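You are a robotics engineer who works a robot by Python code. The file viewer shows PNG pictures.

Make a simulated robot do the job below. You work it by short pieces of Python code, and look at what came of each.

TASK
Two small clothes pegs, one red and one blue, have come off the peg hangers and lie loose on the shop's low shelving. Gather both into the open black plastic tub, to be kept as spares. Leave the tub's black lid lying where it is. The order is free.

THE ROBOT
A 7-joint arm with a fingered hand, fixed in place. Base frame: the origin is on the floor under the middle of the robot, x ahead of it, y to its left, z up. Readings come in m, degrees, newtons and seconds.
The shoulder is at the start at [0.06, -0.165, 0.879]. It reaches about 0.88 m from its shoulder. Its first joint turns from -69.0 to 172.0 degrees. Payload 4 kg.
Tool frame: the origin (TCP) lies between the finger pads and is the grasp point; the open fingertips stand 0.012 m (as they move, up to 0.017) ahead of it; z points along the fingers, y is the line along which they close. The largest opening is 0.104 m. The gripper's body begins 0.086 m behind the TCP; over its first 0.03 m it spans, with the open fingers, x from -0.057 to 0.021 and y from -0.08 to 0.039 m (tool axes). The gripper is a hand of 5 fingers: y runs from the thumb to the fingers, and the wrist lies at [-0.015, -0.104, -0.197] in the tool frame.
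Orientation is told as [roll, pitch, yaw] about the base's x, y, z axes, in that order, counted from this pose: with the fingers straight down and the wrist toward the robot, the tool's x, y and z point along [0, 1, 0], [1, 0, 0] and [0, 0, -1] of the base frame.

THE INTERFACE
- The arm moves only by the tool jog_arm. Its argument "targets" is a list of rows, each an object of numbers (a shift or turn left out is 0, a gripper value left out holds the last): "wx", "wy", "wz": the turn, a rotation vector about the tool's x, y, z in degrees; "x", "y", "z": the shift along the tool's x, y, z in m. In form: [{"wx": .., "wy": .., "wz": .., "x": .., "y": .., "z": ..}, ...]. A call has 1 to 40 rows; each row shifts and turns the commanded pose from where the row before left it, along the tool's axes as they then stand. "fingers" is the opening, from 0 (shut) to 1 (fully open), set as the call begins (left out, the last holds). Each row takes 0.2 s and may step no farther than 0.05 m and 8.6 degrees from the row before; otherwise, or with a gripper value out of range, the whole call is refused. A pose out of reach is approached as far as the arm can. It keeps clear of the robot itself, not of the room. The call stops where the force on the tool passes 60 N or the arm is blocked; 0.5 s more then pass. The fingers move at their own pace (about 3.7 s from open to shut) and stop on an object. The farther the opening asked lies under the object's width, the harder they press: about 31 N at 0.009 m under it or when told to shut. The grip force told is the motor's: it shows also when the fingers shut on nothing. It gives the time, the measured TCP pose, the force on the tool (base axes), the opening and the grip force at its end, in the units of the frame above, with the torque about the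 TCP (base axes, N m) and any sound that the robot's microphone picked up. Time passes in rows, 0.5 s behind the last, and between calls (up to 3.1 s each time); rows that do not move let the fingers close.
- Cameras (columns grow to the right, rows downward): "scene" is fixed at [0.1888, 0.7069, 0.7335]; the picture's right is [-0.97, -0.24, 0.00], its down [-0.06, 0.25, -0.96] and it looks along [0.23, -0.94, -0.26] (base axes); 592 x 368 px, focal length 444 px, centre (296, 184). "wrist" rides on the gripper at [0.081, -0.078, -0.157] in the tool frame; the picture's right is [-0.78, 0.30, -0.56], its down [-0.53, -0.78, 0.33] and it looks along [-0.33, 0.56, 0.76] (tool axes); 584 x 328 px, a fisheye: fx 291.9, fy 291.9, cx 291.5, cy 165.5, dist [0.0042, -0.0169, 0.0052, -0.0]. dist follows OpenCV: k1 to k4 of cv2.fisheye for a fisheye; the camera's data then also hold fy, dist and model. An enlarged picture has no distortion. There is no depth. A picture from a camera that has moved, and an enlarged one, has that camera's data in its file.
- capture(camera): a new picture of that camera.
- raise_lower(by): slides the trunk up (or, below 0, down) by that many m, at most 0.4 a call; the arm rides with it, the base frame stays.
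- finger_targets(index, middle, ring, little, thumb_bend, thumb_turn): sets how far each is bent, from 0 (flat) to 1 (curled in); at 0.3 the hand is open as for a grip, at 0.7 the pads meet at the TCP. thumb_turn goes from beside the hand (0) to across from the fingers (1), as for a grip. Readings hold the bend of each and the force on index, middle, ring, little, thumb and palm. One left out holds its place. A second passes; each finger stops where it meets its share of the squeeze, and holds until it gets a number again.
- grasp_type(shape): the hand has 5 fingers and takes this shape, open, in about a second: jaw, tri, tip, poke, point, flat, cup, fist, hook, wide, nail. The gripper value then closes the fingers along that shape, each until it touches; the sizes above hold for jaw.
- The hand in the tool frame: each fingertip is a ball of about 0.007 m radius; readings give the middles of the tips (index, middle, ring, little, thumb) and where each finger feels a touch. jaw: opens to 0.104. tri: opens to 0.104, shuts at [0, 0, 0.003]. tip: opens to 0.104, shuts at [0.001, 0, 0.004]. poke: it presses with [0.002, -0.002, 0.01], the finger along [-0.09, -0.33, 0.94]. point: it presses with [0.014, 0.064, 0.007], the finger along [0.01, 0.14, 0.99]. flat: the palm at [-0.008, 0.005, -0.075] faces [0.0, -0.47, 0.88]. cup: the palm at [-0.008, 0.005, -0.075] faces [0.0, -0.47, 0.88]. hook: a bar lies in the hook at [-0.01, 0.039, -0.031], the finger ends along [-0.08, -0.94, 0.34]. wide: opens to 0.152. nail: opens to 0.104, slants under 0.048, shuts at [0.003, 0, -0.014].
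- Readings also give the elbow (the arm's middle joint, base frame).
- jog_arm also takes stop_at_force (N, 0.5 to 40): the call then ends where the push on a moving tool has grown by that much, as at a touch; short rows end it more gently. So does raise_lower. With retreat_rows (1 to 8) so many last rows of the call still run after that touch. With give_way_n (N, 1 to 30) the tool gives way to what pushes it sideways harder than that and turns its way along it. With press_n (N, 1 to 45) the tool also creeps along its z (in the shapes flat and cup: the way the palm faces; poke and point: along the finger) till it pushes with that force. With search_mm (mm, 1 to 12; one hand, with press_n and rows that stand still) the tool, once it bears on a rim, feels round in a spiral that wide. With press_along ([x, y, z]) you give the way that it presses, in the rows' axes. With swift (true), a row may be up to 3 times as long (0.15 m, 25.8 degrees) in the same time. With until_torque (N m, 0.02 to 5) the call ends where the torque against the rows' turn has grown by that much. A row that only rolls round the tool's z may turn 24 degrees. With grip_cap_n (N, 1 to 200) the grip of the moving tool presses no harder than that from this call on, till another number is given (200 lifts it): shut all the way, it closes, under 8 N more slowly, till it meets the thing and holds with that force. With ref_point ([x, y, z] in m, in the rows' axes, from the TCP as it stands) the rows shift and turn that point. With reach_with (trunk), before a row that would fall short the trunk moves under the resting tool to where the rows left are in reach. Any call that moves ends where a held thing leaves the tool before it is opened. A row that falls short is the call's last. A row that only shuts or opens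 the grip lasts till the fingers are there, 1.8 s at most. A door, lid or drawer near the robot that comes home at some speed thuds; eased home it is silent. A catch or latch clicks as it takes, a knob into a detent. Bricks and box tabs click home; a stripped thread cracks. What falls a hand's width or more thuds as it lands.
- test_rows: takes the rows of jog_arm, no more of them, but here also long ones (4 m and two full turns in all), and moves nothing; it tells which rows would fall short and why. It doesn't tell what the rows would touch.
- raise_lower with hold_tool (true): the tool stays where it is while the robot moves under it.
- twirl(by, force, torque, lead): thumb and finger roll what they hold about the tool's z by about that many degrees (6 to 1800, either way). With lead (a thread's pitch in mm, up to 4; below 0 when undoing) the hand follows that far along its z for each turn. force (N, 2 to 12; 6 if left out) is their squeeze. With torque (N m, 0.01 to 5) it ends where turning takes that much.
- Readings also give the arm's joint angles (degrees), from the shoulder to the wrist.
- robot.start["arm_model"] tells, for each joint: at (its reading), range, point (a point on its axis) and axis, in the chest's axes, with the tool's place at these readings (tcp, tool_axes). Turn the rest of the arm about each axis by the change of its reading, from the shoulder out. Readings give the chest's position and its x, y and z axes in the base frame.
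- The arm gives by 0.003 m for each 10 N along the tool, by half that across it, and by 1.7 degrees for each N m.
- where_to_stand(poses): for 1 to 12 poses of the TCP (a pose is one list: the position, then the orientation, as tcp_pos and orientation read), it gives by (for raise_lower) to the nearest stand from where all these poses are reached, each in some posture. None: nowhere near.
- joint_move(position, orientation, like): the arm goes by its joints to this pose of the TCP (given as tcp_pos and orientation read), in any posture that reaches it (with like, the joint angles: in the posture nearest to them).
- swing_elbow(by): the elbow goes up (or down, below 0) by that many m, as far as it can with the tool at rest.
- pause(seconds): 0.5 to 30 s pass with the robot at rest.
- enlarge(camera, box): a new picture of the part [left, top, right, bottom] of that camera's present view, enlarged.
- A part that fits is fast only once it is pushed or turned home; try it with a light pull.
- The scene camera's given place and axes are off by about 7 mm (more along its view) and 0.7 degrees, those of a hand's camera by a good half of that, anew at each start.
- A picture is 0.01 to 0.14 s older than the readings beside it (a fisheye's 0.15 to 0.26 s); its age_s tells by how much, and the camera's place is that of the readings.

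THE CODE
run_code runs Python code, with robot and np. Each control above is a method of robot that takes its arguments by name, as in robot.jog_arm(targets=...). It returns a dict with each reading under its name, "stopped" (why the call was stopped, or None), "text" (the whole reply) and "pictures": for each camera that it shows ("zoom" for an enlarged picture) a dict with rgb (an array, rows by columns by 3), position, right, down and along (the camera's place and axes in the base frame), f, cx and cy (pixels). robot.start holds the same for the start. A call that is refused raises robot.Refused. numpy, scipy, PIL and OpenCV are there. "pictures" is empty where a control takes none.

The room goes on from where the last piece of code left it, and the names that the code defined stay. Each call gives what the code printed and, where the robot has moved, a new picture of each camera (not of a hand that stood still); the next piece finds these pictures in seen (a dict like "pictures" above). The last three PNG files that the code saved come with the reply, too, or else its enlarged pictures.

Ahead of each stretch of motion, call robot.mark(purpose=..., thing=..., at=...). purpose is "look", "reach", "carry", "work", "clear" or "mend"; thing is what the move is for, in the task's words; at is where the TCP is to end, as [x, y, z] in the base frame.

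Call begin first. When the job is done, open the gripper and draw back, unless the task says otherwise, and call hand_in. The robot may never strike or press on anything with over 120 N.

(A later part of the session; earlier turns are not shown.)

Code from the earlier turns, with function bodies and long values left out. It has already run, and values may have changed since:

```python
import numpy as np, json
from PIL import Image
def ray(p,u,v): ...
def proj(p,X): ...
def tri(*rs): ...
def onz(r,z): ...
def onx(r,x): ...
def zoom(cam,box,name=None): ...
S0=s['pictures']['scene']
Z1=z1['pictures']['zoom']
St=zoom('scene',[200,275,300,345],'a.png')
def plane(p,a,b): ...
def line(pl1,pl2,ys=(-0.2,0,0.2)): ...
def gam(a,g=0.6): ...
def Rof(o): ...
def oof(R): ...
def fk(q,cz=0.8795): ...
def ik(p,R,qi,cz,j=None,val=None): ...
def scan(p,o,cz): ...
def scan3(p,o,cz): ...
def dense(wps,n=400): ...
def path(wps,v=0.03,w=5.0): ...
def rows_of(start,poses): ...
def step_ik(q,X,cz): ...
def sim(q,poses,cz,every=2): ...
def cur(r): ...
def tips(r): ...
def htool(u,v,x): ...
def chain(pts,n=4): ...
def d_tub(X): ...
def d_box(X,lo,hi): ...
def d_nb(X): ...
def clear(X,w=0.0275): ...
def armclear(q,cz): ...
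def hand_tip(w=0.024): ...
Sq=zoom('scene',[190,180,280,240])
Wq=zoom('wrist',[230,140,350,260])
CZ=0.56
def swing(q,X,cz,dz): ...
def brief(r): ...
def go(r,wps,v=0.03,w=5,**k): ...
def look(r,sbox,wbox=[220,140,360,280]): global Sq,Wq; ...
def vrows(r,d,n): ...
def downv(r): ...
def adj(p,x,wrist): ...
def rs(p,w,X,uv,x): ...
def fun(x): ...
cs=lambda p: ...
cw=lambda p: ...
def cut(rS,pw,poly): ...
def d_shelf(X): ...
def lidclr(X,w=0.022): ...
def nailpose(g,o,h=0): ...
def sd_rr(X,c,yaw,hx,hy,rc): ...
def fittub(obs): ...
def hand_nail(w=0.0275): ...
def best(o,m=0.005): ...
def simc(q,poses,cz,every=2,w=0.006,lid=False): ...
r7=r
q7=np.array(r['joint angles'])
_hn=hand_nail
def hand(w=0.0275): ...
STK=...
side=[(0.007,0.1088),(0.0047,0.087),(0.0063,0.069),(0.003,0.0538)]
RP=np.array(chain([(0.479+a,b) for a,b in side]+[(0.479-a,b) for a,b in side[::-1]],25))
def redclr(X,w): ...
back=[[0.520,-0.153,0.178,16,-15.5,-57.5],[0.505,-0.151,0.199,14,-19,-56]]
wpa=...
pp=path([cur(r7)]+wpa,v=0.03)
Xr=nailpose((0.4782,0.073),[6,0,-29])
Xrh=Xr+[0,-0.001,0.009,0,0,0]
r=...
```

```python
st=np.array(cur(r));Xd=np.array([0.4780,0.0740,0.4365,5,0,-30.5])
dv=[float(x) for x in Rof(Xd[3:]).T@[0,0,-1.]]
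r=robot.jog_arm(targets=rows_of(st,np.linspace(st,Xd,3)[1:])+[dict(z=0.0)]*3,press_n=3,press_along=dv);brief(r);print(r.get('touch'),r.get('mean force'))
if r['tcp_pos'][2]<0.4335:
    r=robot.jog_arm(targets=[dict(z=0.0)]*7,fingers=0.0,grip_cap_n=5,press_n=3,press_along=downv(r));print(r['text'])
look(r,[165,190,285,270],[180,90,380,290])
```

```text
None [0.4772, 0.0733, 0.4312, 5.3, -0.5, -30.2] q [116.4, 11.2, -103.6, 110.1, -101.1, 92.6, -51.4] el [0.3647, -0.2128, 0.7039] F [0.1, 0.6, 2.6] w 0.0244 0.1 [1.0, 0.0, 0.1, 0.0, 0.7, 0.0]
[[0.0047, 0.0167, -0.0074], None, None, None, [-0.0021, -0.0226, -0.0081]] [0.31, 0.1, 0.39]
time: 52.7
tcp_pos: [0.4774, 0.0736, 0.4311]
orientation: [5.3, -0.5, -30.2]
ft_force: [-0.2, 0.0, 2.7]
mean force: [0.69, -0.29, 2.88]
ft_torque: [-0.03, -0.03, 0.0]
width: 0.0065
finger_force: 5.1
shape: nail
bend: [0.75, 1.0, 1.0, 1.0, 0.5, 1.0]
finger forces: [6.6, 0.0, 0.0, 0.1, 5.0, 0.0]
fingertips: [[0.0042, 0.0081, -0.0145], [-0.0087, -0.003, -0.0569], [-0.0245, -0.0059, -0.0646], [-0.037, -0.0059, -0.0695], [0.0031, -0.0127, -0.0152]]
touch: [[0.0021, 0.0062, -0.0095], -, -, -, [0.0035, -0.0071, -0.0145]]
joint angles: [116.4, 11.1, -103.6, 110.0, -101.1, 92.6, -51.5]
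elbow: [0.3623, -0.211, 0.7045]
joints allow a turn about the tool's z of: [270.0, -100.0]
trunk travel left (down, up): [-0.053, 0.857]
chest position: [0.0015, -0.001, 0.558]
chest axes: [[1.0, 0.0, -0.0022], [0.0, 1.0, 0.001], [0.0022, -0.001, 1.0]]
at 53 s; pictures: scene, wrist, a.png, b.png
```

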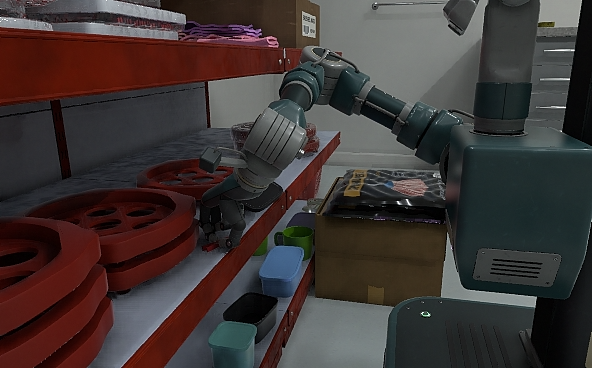

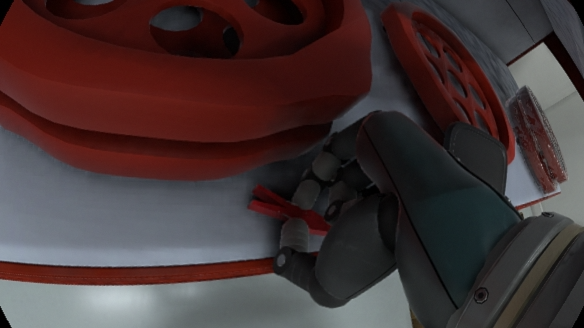

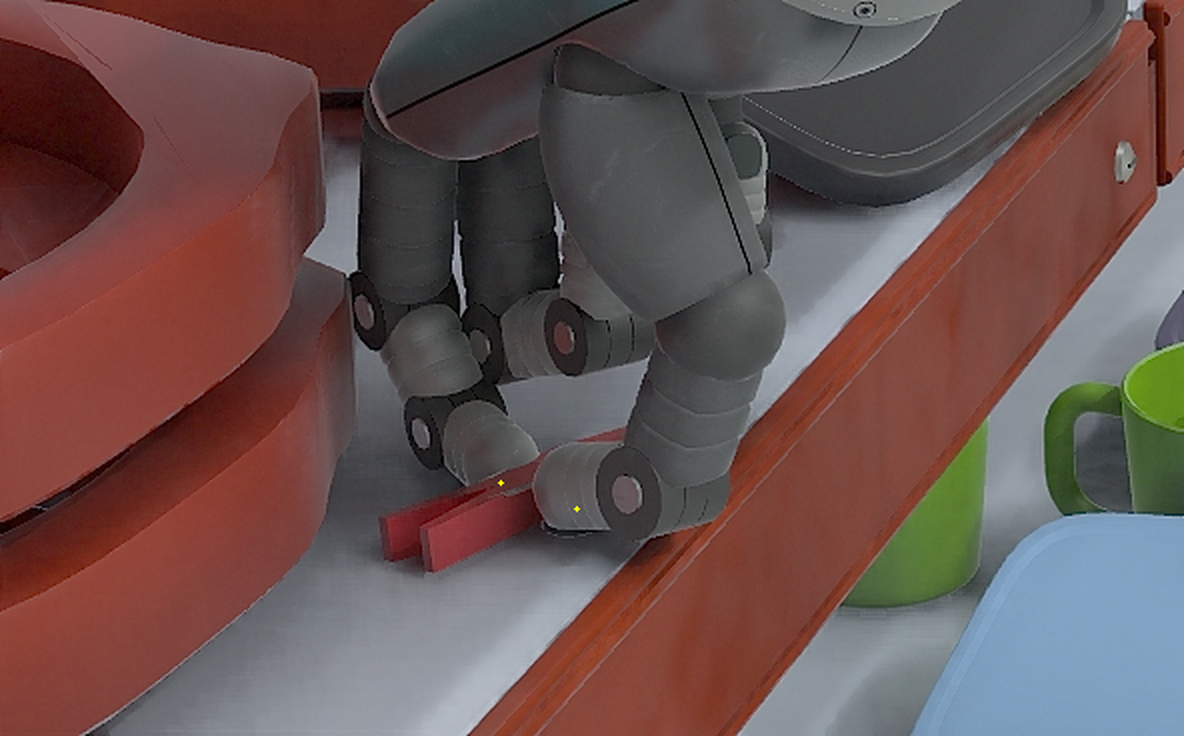

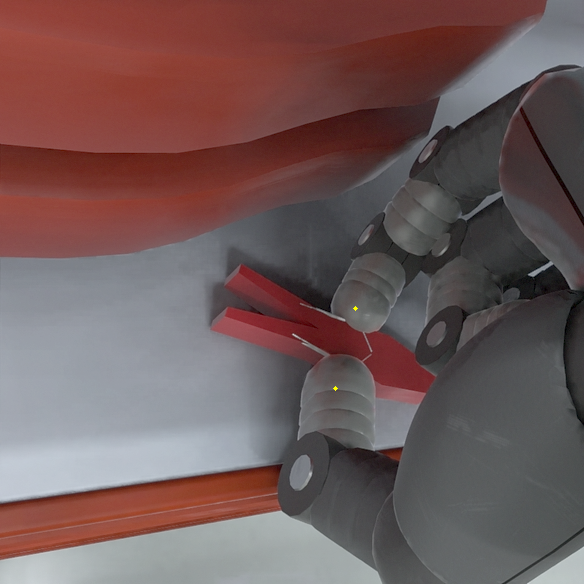

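```python
robot.mark(purpose='carry',thing='red clothes peg',at=[0.521,-0.153,0.157])
r=robot.jog_arm(targets=vrows(r,[0,0,0.004],1)+vrows(r,[-0.001,-0.001,0.007],1)+vrows(r,[-0.002,-0.005,0.007],1));print(r['text'])
look(r,[165,180,285,260],[180,90,380,290])
```

```text
time: 53.6
tcp_pos: [0.4759, 0.0684, 0.4476]
orientation: [5.2, -0.2, -30.2]
ft_force: [0.0, 0.3, -0.4]
ft_torque: [0.03, -0.01, 0.0]
width: 0.0059
finger_force: 4.4
shape: nail
bend: [0.75, 1.0, 1.0, 1.0, 0.5, 1.0]
finger forces: [3.5, 0.0, 0.0, 0.1, 3.7, 0.0]
fingertips: [[0.0042, 0.0089, -0.0134], [-0.0087, -0.003, -0.0569], [-0.0245, -0.0059, -0.0646], [-0.037, -0.0059, -0.0695], [0.0031, -0.0127, -0.0152]]
touch: [[0.0008, 0.0044, -0.0116], -, -, -, [0.0017, -0.0063, -0.0139]]
joint angles: [118.0, 12.5, -102.2, 110.6, -99.5, 93.6, -52.8]
elbow: [0.3581, -0.2209, 0.7129]
joints allow a turn about the tool's z of: [270.0, -90.0]
trunk travel left (down, up): [-0.053, 0.857]
chest position: [0.0016, -0.001, 0.5579]
chest axes: [[1.0, 0.0, -0.0025], [0.0, 1.0, 0.0011], [0.0025, -0.0011, 1.0]]
at 54 s; pictures: scene, wrist, a.png, b.png
```

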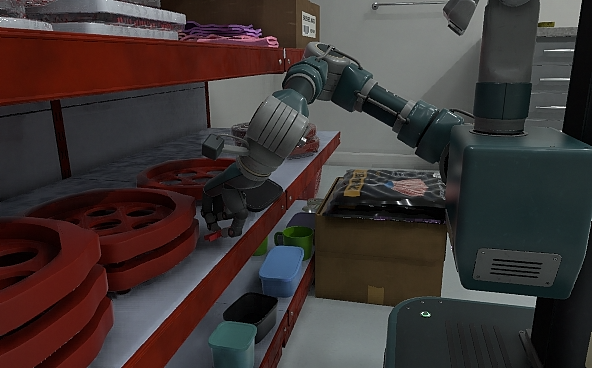

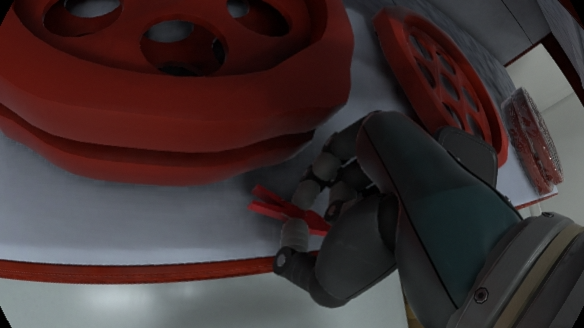

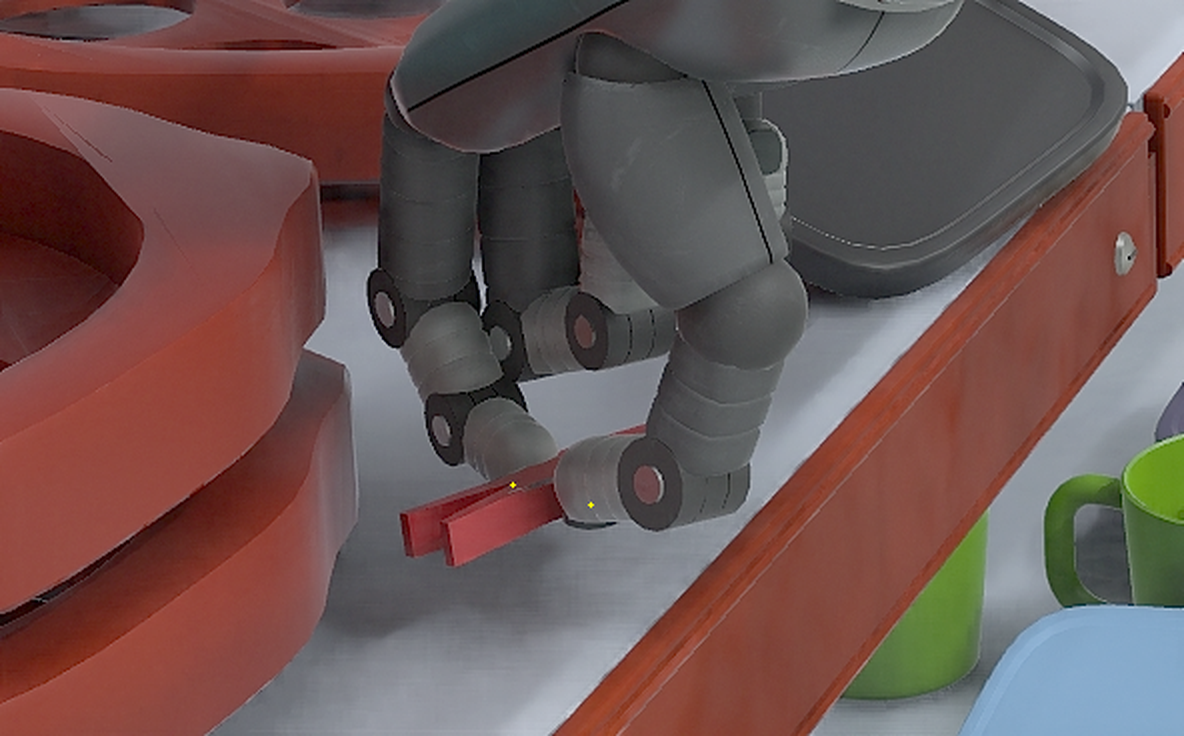

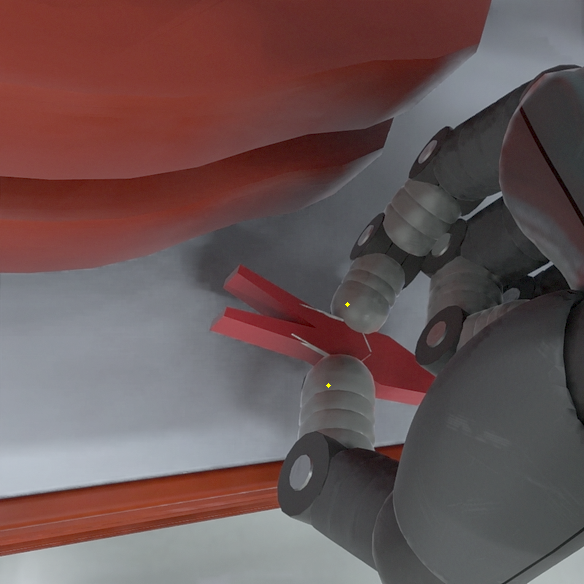

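```python
r9=r;q9=np.array(r['joint angles'])
PEG=np.array([[0.035,0.001,-0.008],[0.033,-0.012,-0.008],[-0.022,0.001,-0.012]])
Xhov=np.array([0.511,-0.152,0.195,15,-18.5,-57])
wps=[[0.435,0.048,0.458,6,0,-31],[0.381,0.015,0.425,7,0,-33],[0.380,-0.04,0.32,8,-2,-40],[0.435,-0.123,0.225,12,-18,-50],Xhov]
pp=path([cur(r9)]+wps,v=0.028)
q=simc(q9,pp,CZ,3)
m=np.min([clear(X,0.006) for X in pp[1:]],axis=0);print(m,min(d_shelf(X[:3]+PEG@Rof(X[3:]).T).min() for X in pp))
t=robot.test_rows(targets=rows_of(cur(r9),pp))['text'];assert t.startswith('every row') and m.min()>0.012
r=robot.jog_arm(targets=rows_of(cur(r9),pp));brief(r)
Xrel=np.array([0.521,-0.153,0.158,17,-12.5,-57.5])
_=simc(np.array(r['joint angles']),path([cur(r),[0.519,-0.153,0.178,16,-15.5,-57.5],Xrel],v=0.01),CZ,2,0.02)
look(r,[190,240,330,345],[170,100,398,328])
```

```text
[0.468 0.065 0.451] [  5.  -0. -30.] [ 118.   13. -102.  112.  -99.   94.  -52.] el [ 0.36 -0.22  0.72] clr [0.308 0.019 0.251] 0.035 lid 0.1028 peg 0.136
[0.404 0.033 0.448] [  7.   0. -32.] [ 121.   18. -100.  127.  -95.   97.  -41.] el [ 0.35 -0.25  0.73] clr [0.299 0.025 0.25 ] 0.053 lid 0.0984 peg 0.129
[ 0.38  -0.006  0.387] [  7.  -0. -35.] [ 116.   20. -107.  137. -103.   96.  -28.] el [ 0.36 -0.26  0.7 ] clr [0.235 0.022 0.196] 0.043 lid 0.0744 peg 0.128
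[ 0.38  -0.044  0.314] [  8.  -2. -41.] [ 108.   21. -119.  139. -117.   97.  -17.] el [ 0.37 -0.27  0.65] clr [0.162 0.033 0.129] 0.044 lid 0.0749 peg 0.151
[ 0.406 -0.094  0.255] [ 10. -13. -46.] [ 101.   18. -133.  135. -132.  103.   -7.] el [ 0.38 -0.26  0.61] clr [0.098 0.05  0.078] 0.068 lid 0.1033 peg 0.1
[ 0.46  -0.136  0.211] [ 13. -18. -53.] [  96.   19. -141.  124. -140.  100.   -6.] el [ 0.38 -0.27  0.58] clr [0.033 0.022 0.04 ] 0.05 lid 0.11 peg 0.037
[ 0.511 -0.152  0.195] [ 15. -19. -57.] [  95.   20. -141.  113. -140.   93.   -9.] el [ 0.38 -0.27  0.58] clr [0.019 0.028 0.037] 0.021 lid 0.0938 peg 0.034
[0.016  0.0215 0.0367] 0.022566301894516305
None [0.5097, -0.1541, 0.1953, 14.7, -18.6, -56.8] q [95.3, 20.9, -140.4, 114.0, -140.4, 94.4, -9.1] el [0.3808, -0.2741, 0.5698] F [0.2, 0.2, -0.1] w 0.0061 4.2 [3.8, 0.0, 0.0, 0.1, 4.1, 0.0]
[ 0.511 -0.154  0.193] [ 15. -18. -57.] [  95.   21. -140.  113. -141.   93.   -9.] el [ 0.38 -0.28  0.57] clr [0.014 0.029 0.038] 0.02 lid 0.093 peg 0.033
[ 0.518 -0.153  0.182] [ 16. -16. -57.] [  94.   22. -140.  111. -142.   90.   -9.] el [ 0.38 -0.28  0.57] clr [0.014 0.036 0.035] 0.016 lid 0.092 peg 0.023
[ 0.521 -0.153  0.166] [ 17. -14. -58.] [  92.   23. -140.  110. -143.   87.   -9.] el [ 0.38 -0.28  0.56] clr [0.009 0.041 0.036] 0.015 lid 0.0961 peg 0.014
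[ 0.521 -0.153  0.158] [ 17. -13. -58.] [  92.   23. -141.  109. -144.   85.   -8.] el [ 0.38 -0.29  0.55] clr [0.005 0.044 0.036] 0.015 lid 0.0996 peg 0.014
at 58 s; pictures: scene, wrist, a.png, b.png
```

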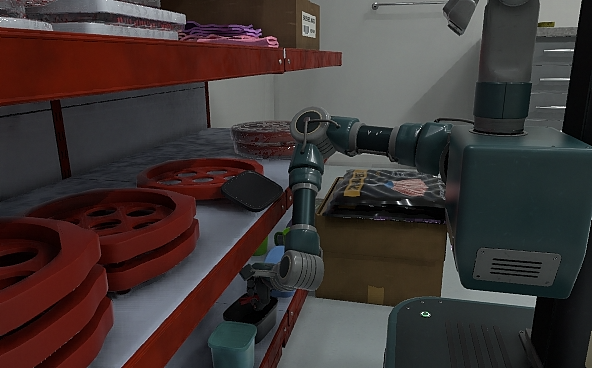

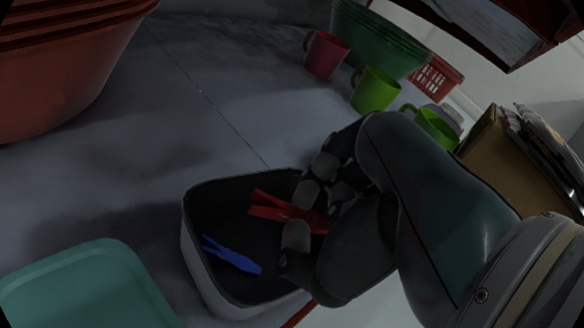

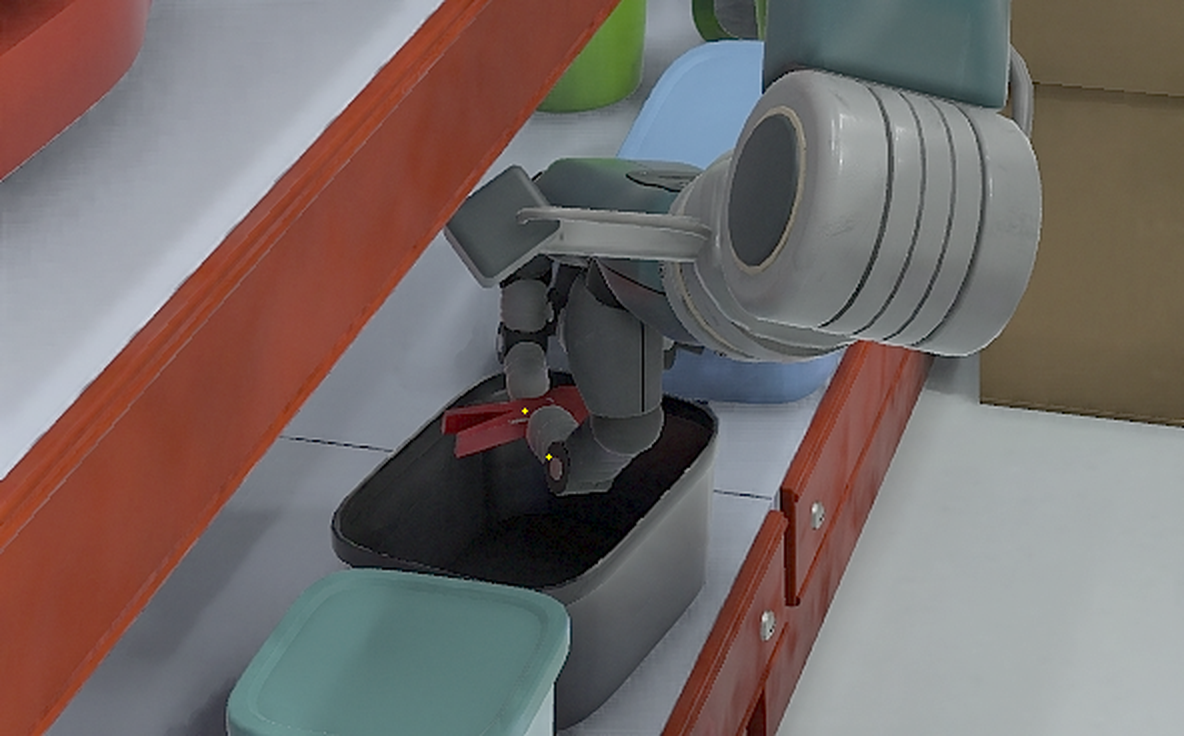

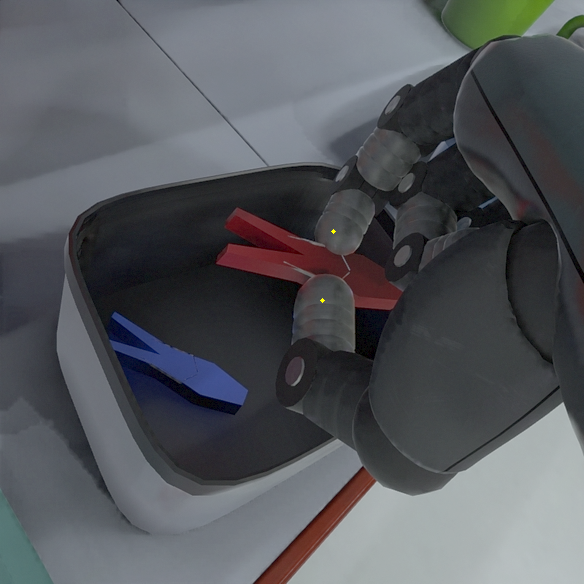

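```python
r=go(r,[[0.519,-0.1535,0.178,16,-15.5,-57.5],[0.521,-0.1535,0.158,17,-12.5,-57.5]],v=0.008,stop_at_force=2.5)
if r['stopped'] is None:
    robot.mark(purpose='clear',thing='red clothes peg',at=[0.36,-0.04,0.30])
    r=robot.jog_arm(targets=[dict(z=0.0)]*2,fingers=0.19);print(r['text'])
look(r,[190,260,330,365],[170,100,398,328])
```

```text
None [0.5212, -0.1516, 0.1572, 17.3, -12.5, -57.7] q [88.0, 26.6, -134.8, 109.3, -147.0, 89.1, -12.5] el [0.3706, -0.3034, 0.5341] F [-0.3, -0.2, 0.1] w 0.0066 4.9 [4.1, 0.1, 0.1, 0.1, 4.4, 0.0]
time: 62.4
tcp_pos: [0.5216, -0.1519, 0.1569]
orientation: [17.3, -12.4, -57.7]
ft_force: [0.7, 1.1, 0.4]
mean force: [0.1, -0.04, -0.1]
ft_torque: [-0.03, 0.03, 0.0]
width: 0.0203
finger_force: 0.0
shape: nail
bend: [0.72, 0.93, 0.95, 0.96, 0.5, 1.0]
finger forces: [0.0, 0.1, 0.0, 0.1, 0.0, 0.0]
fingertips: [[0.0031, 0.0174, -0.0143], [-0.0081, -0.0035, -0.0468], [-0.0247, -0.0063, -0.0554], [-0.0362, -0.0076, -0.0619], [0.0035, -0.0179, -0.0148]]
joint angles: [88.1, 26.7, -134.9, 109.2, -147.1, 88.9, -12.5]
elbow: [0.3706, -0.3034, 0.5341]
joints allow a turn about the tool's z of: [250.0, -20.0]
trunk travel left (down, up): [-0.053, 0.857]
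chest position: [0.0007, -0.0017, 0.5588]
chest axes: [[1.0, 0.0, -0.0026], [0.0, 1.0, 0.002], [0.0026, -0.002, 1.0]]
at 62 s; pictures: scene, wrist, a.png, b.png
```

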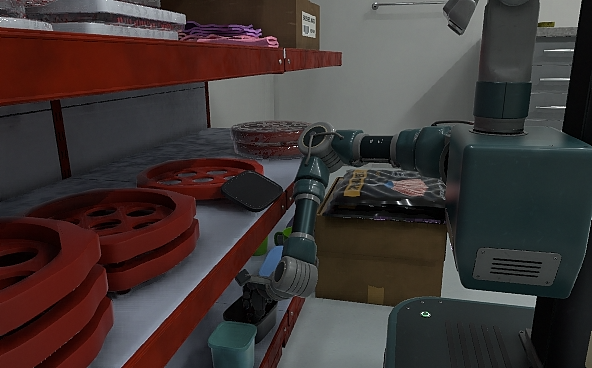

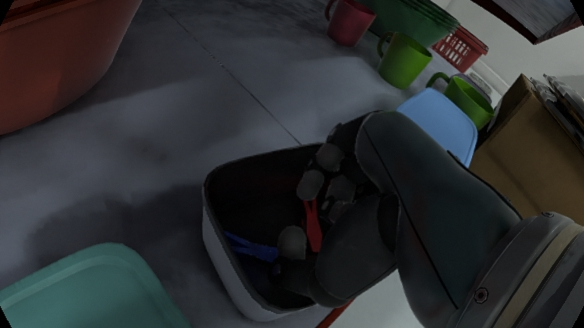

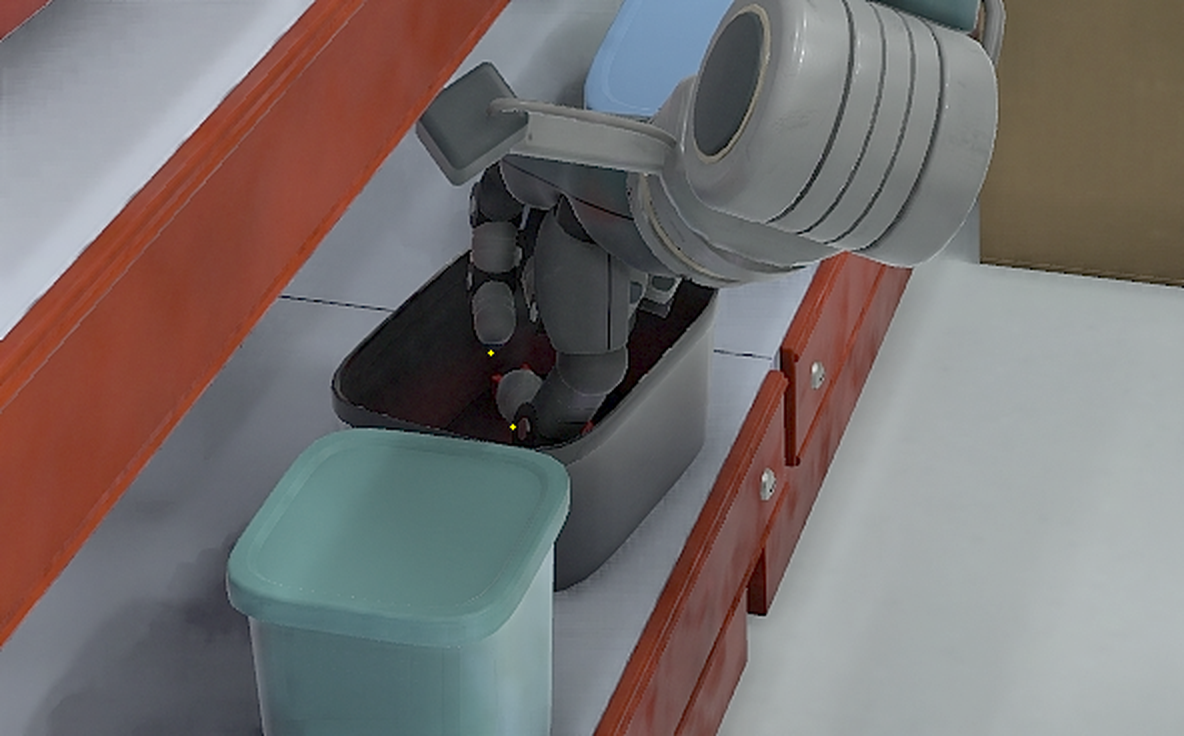

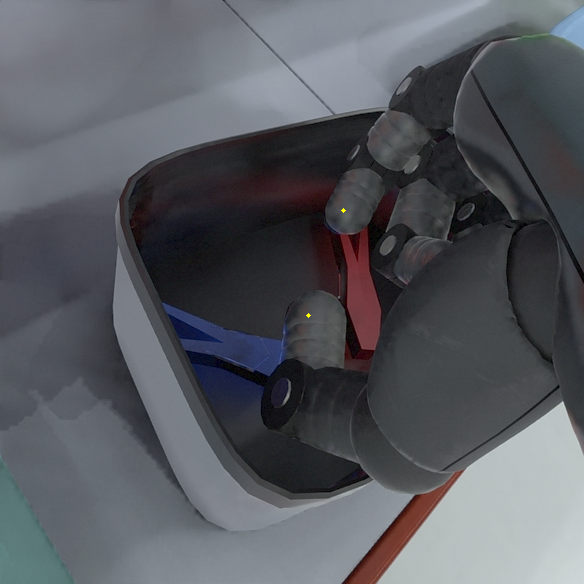

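```python
robot.mark(purpose='clear',thing='black plastic tub',at=[0.362,-0.06,0.285])
r=go(r,[[0.520,-0.153,0.178,16,-15.5,-57.5],[0.505,-0.151,0.198,14,-19,-56],[0.44,-0.127,0.221,12,-19,-50]],v=0.02)
assert r['stopped'] is None
r=go(r,[[0.395,-0.095,0.25,10,-13,-46],[0.362,-0.06,0.285,9,-6,-43]],v=0.011,fingers=1.0)
print(r['text'])
Sf=robot.capture(camera='scene')['pictures']['scene']
Image.fromarray(np.vstack([gam(S0['rgb']),gam(Sf['rgb'])])).resize((1184,1472),Image.LANCZOS).save('a.png')
St2=zoom('scene',[200,275,300,345]);Z12=zoom('scene',[170,150,330,270])
Image.fromarray(np.hstack([np.vstack([gam(St['rgb']),gam(St2['rgb'])]),np.vstack([gam(Z1['rgb']),gam(Z12['rgb'])])])).save('b.png')
```

```text
None [0.4393, -0.1276, 0.2231, 11.9, -18.9, -50.1] q [92.5, 22.8, -134.7, 127.9, -143.0, 107.5, -10.3] el [0.3784, -0.2824, 0.5607] F [-0.7, -0.5, -0.4] w 0.0203 0.1 [0.0, 0.1, 0.1, 0.0, 0.1, 0.1]
None [0.361, -0.0609, 0.2837, 9.0, -6.0, -42.8] q [102.3, 17.0, -123.8, 141.6, -122.7, 103.6, -7.2] el [0.3876, -0.2456, 0.6177] F [-0.7, 0.1, -0.1] w 0.0946 0.0 [0.1, 0.0, 0.0, 0.0, 0.1, 0.1]
time: 68.0
tcp_pos: [0.361, -0.0609, 0.2837]
orientation: [9.0, -6.0, -42.8]
ft_force: [-0.7, 0.1, -0.1]
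ft_torque: [-0.03, -0.01, -0.01]
width: 0.0946
finger_force: 0.0
shape: nail
bend: [0.32, 0.93, 0.95, 0.96, 0.34, 0.97]
finger forces: [0.1, 0.0, 0.0, 0.0, 0.1, 0.1]
fingertips: [[-0.0005, 0.0556, 0.0029], [-0.0081, -0.0035, -0.0468], [-0.0247, -0.0063, -0.0554], [-0.0362, -0.0076, -0.0619], [0.0001, -0.0598, 0.0005]]
joint angles: [102.3, 17.0, -123.8, 141.6, -122.7, 103.6, -7.2]
elbow: [0.3876, -0.2456, 0.6177]
joints allow a turn about the tool's z of: [240.0, 0.0]
trunk travel left (down, up): [-0.053, 0.857]
chest position: [0.0013, -0.0014, 0.5587]
chest axes: [[1.0, 0.0, -0.0022], [0.0, 1.0, 0.0015], [0.0022, -0.0015, 1.0]]
at 70 s; pictures: scene, wrist, a.png, b.png
```

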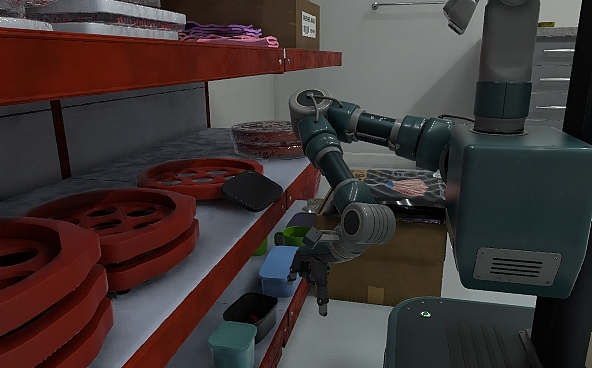

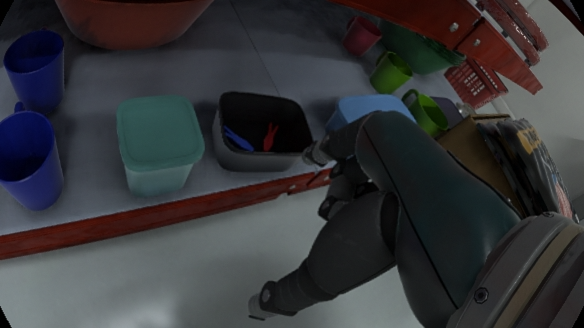

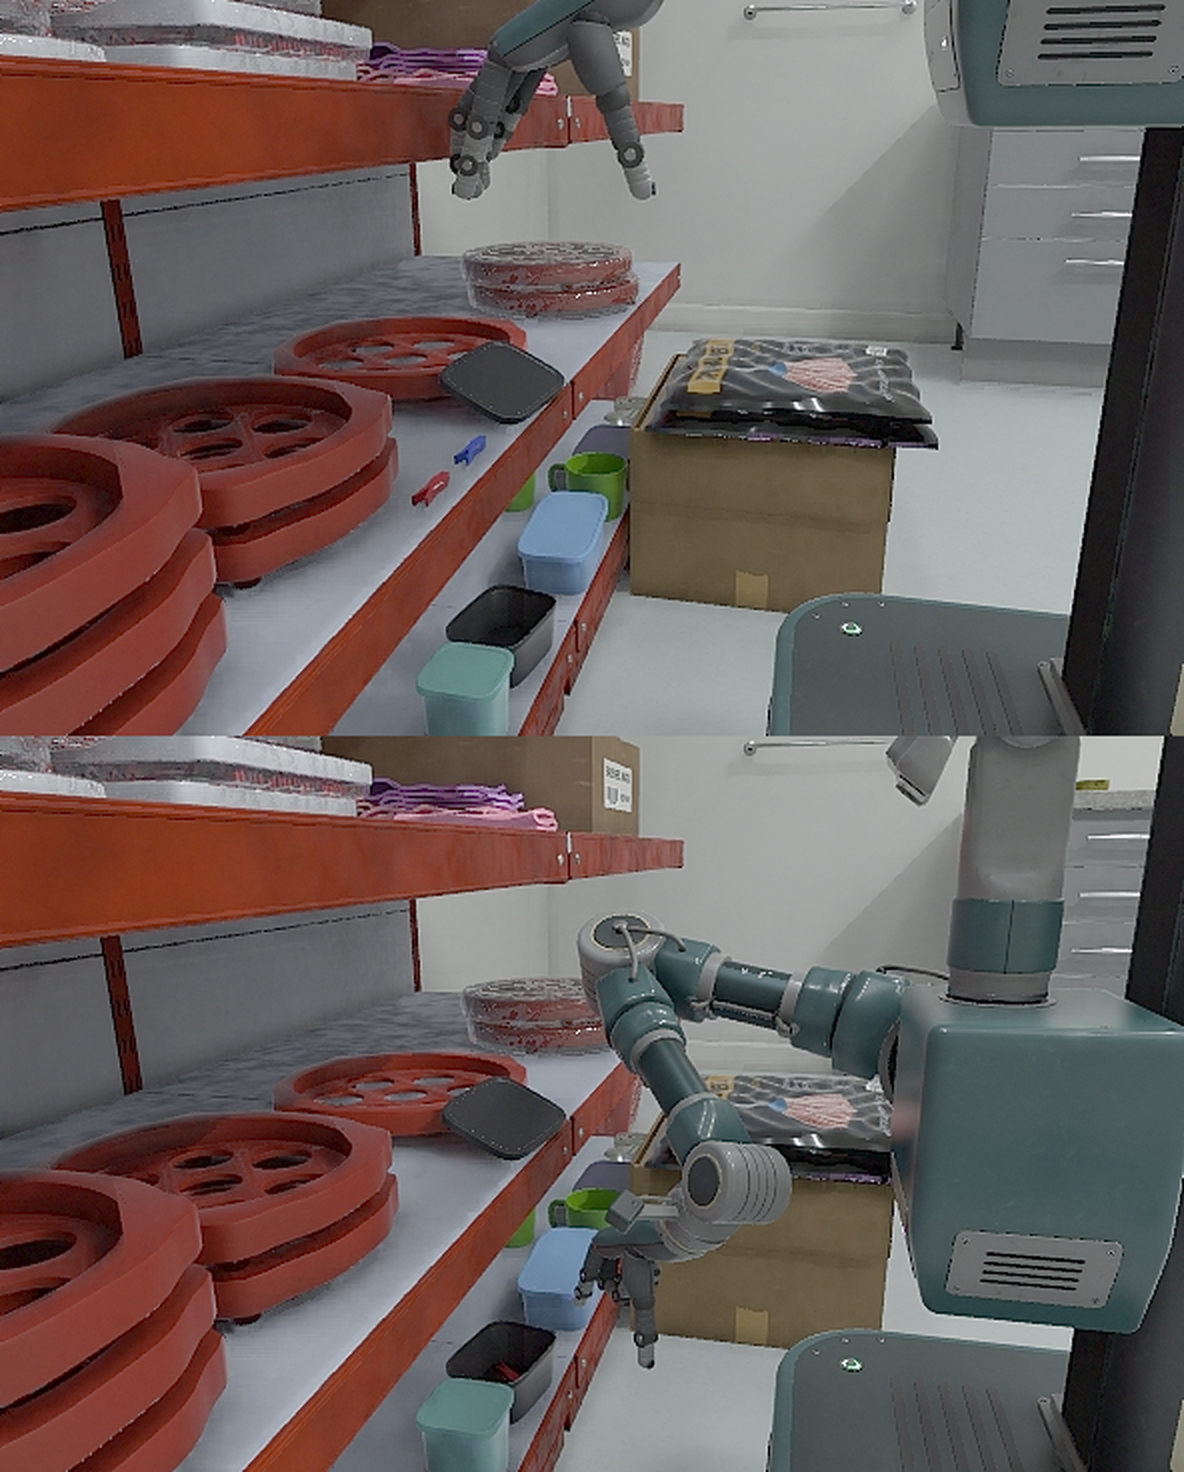

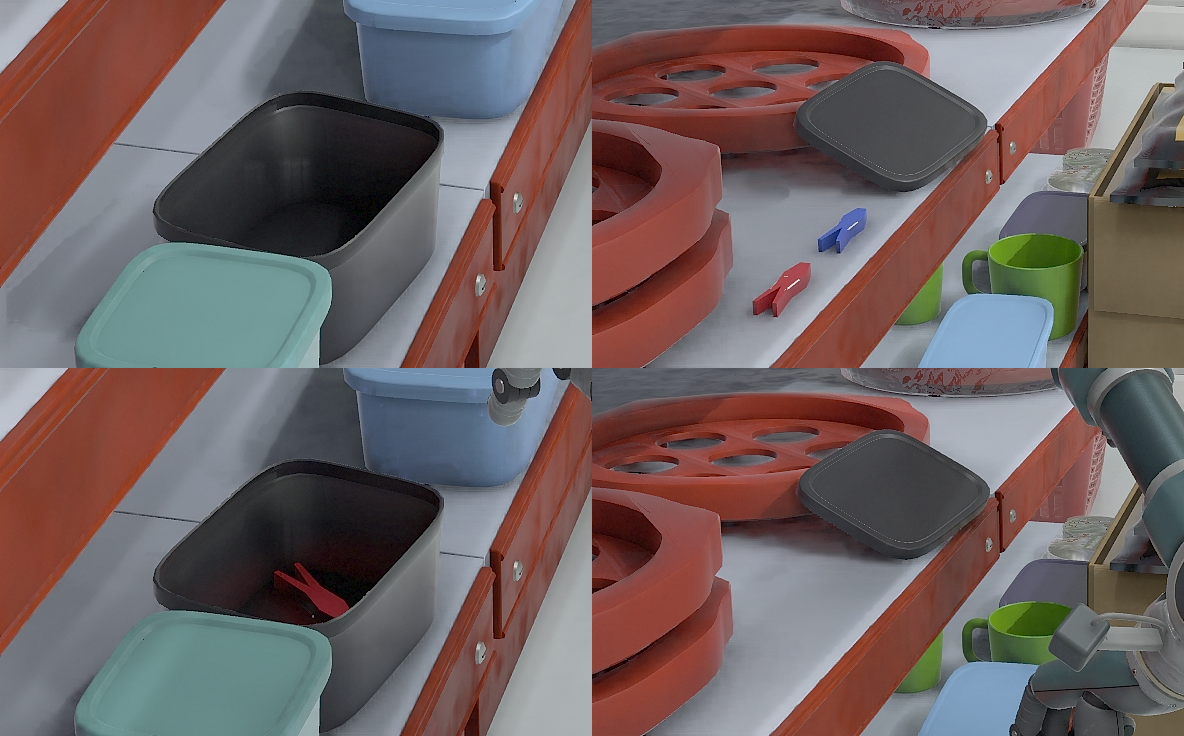

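Request:
hand_in()

```text
Handed in.
```

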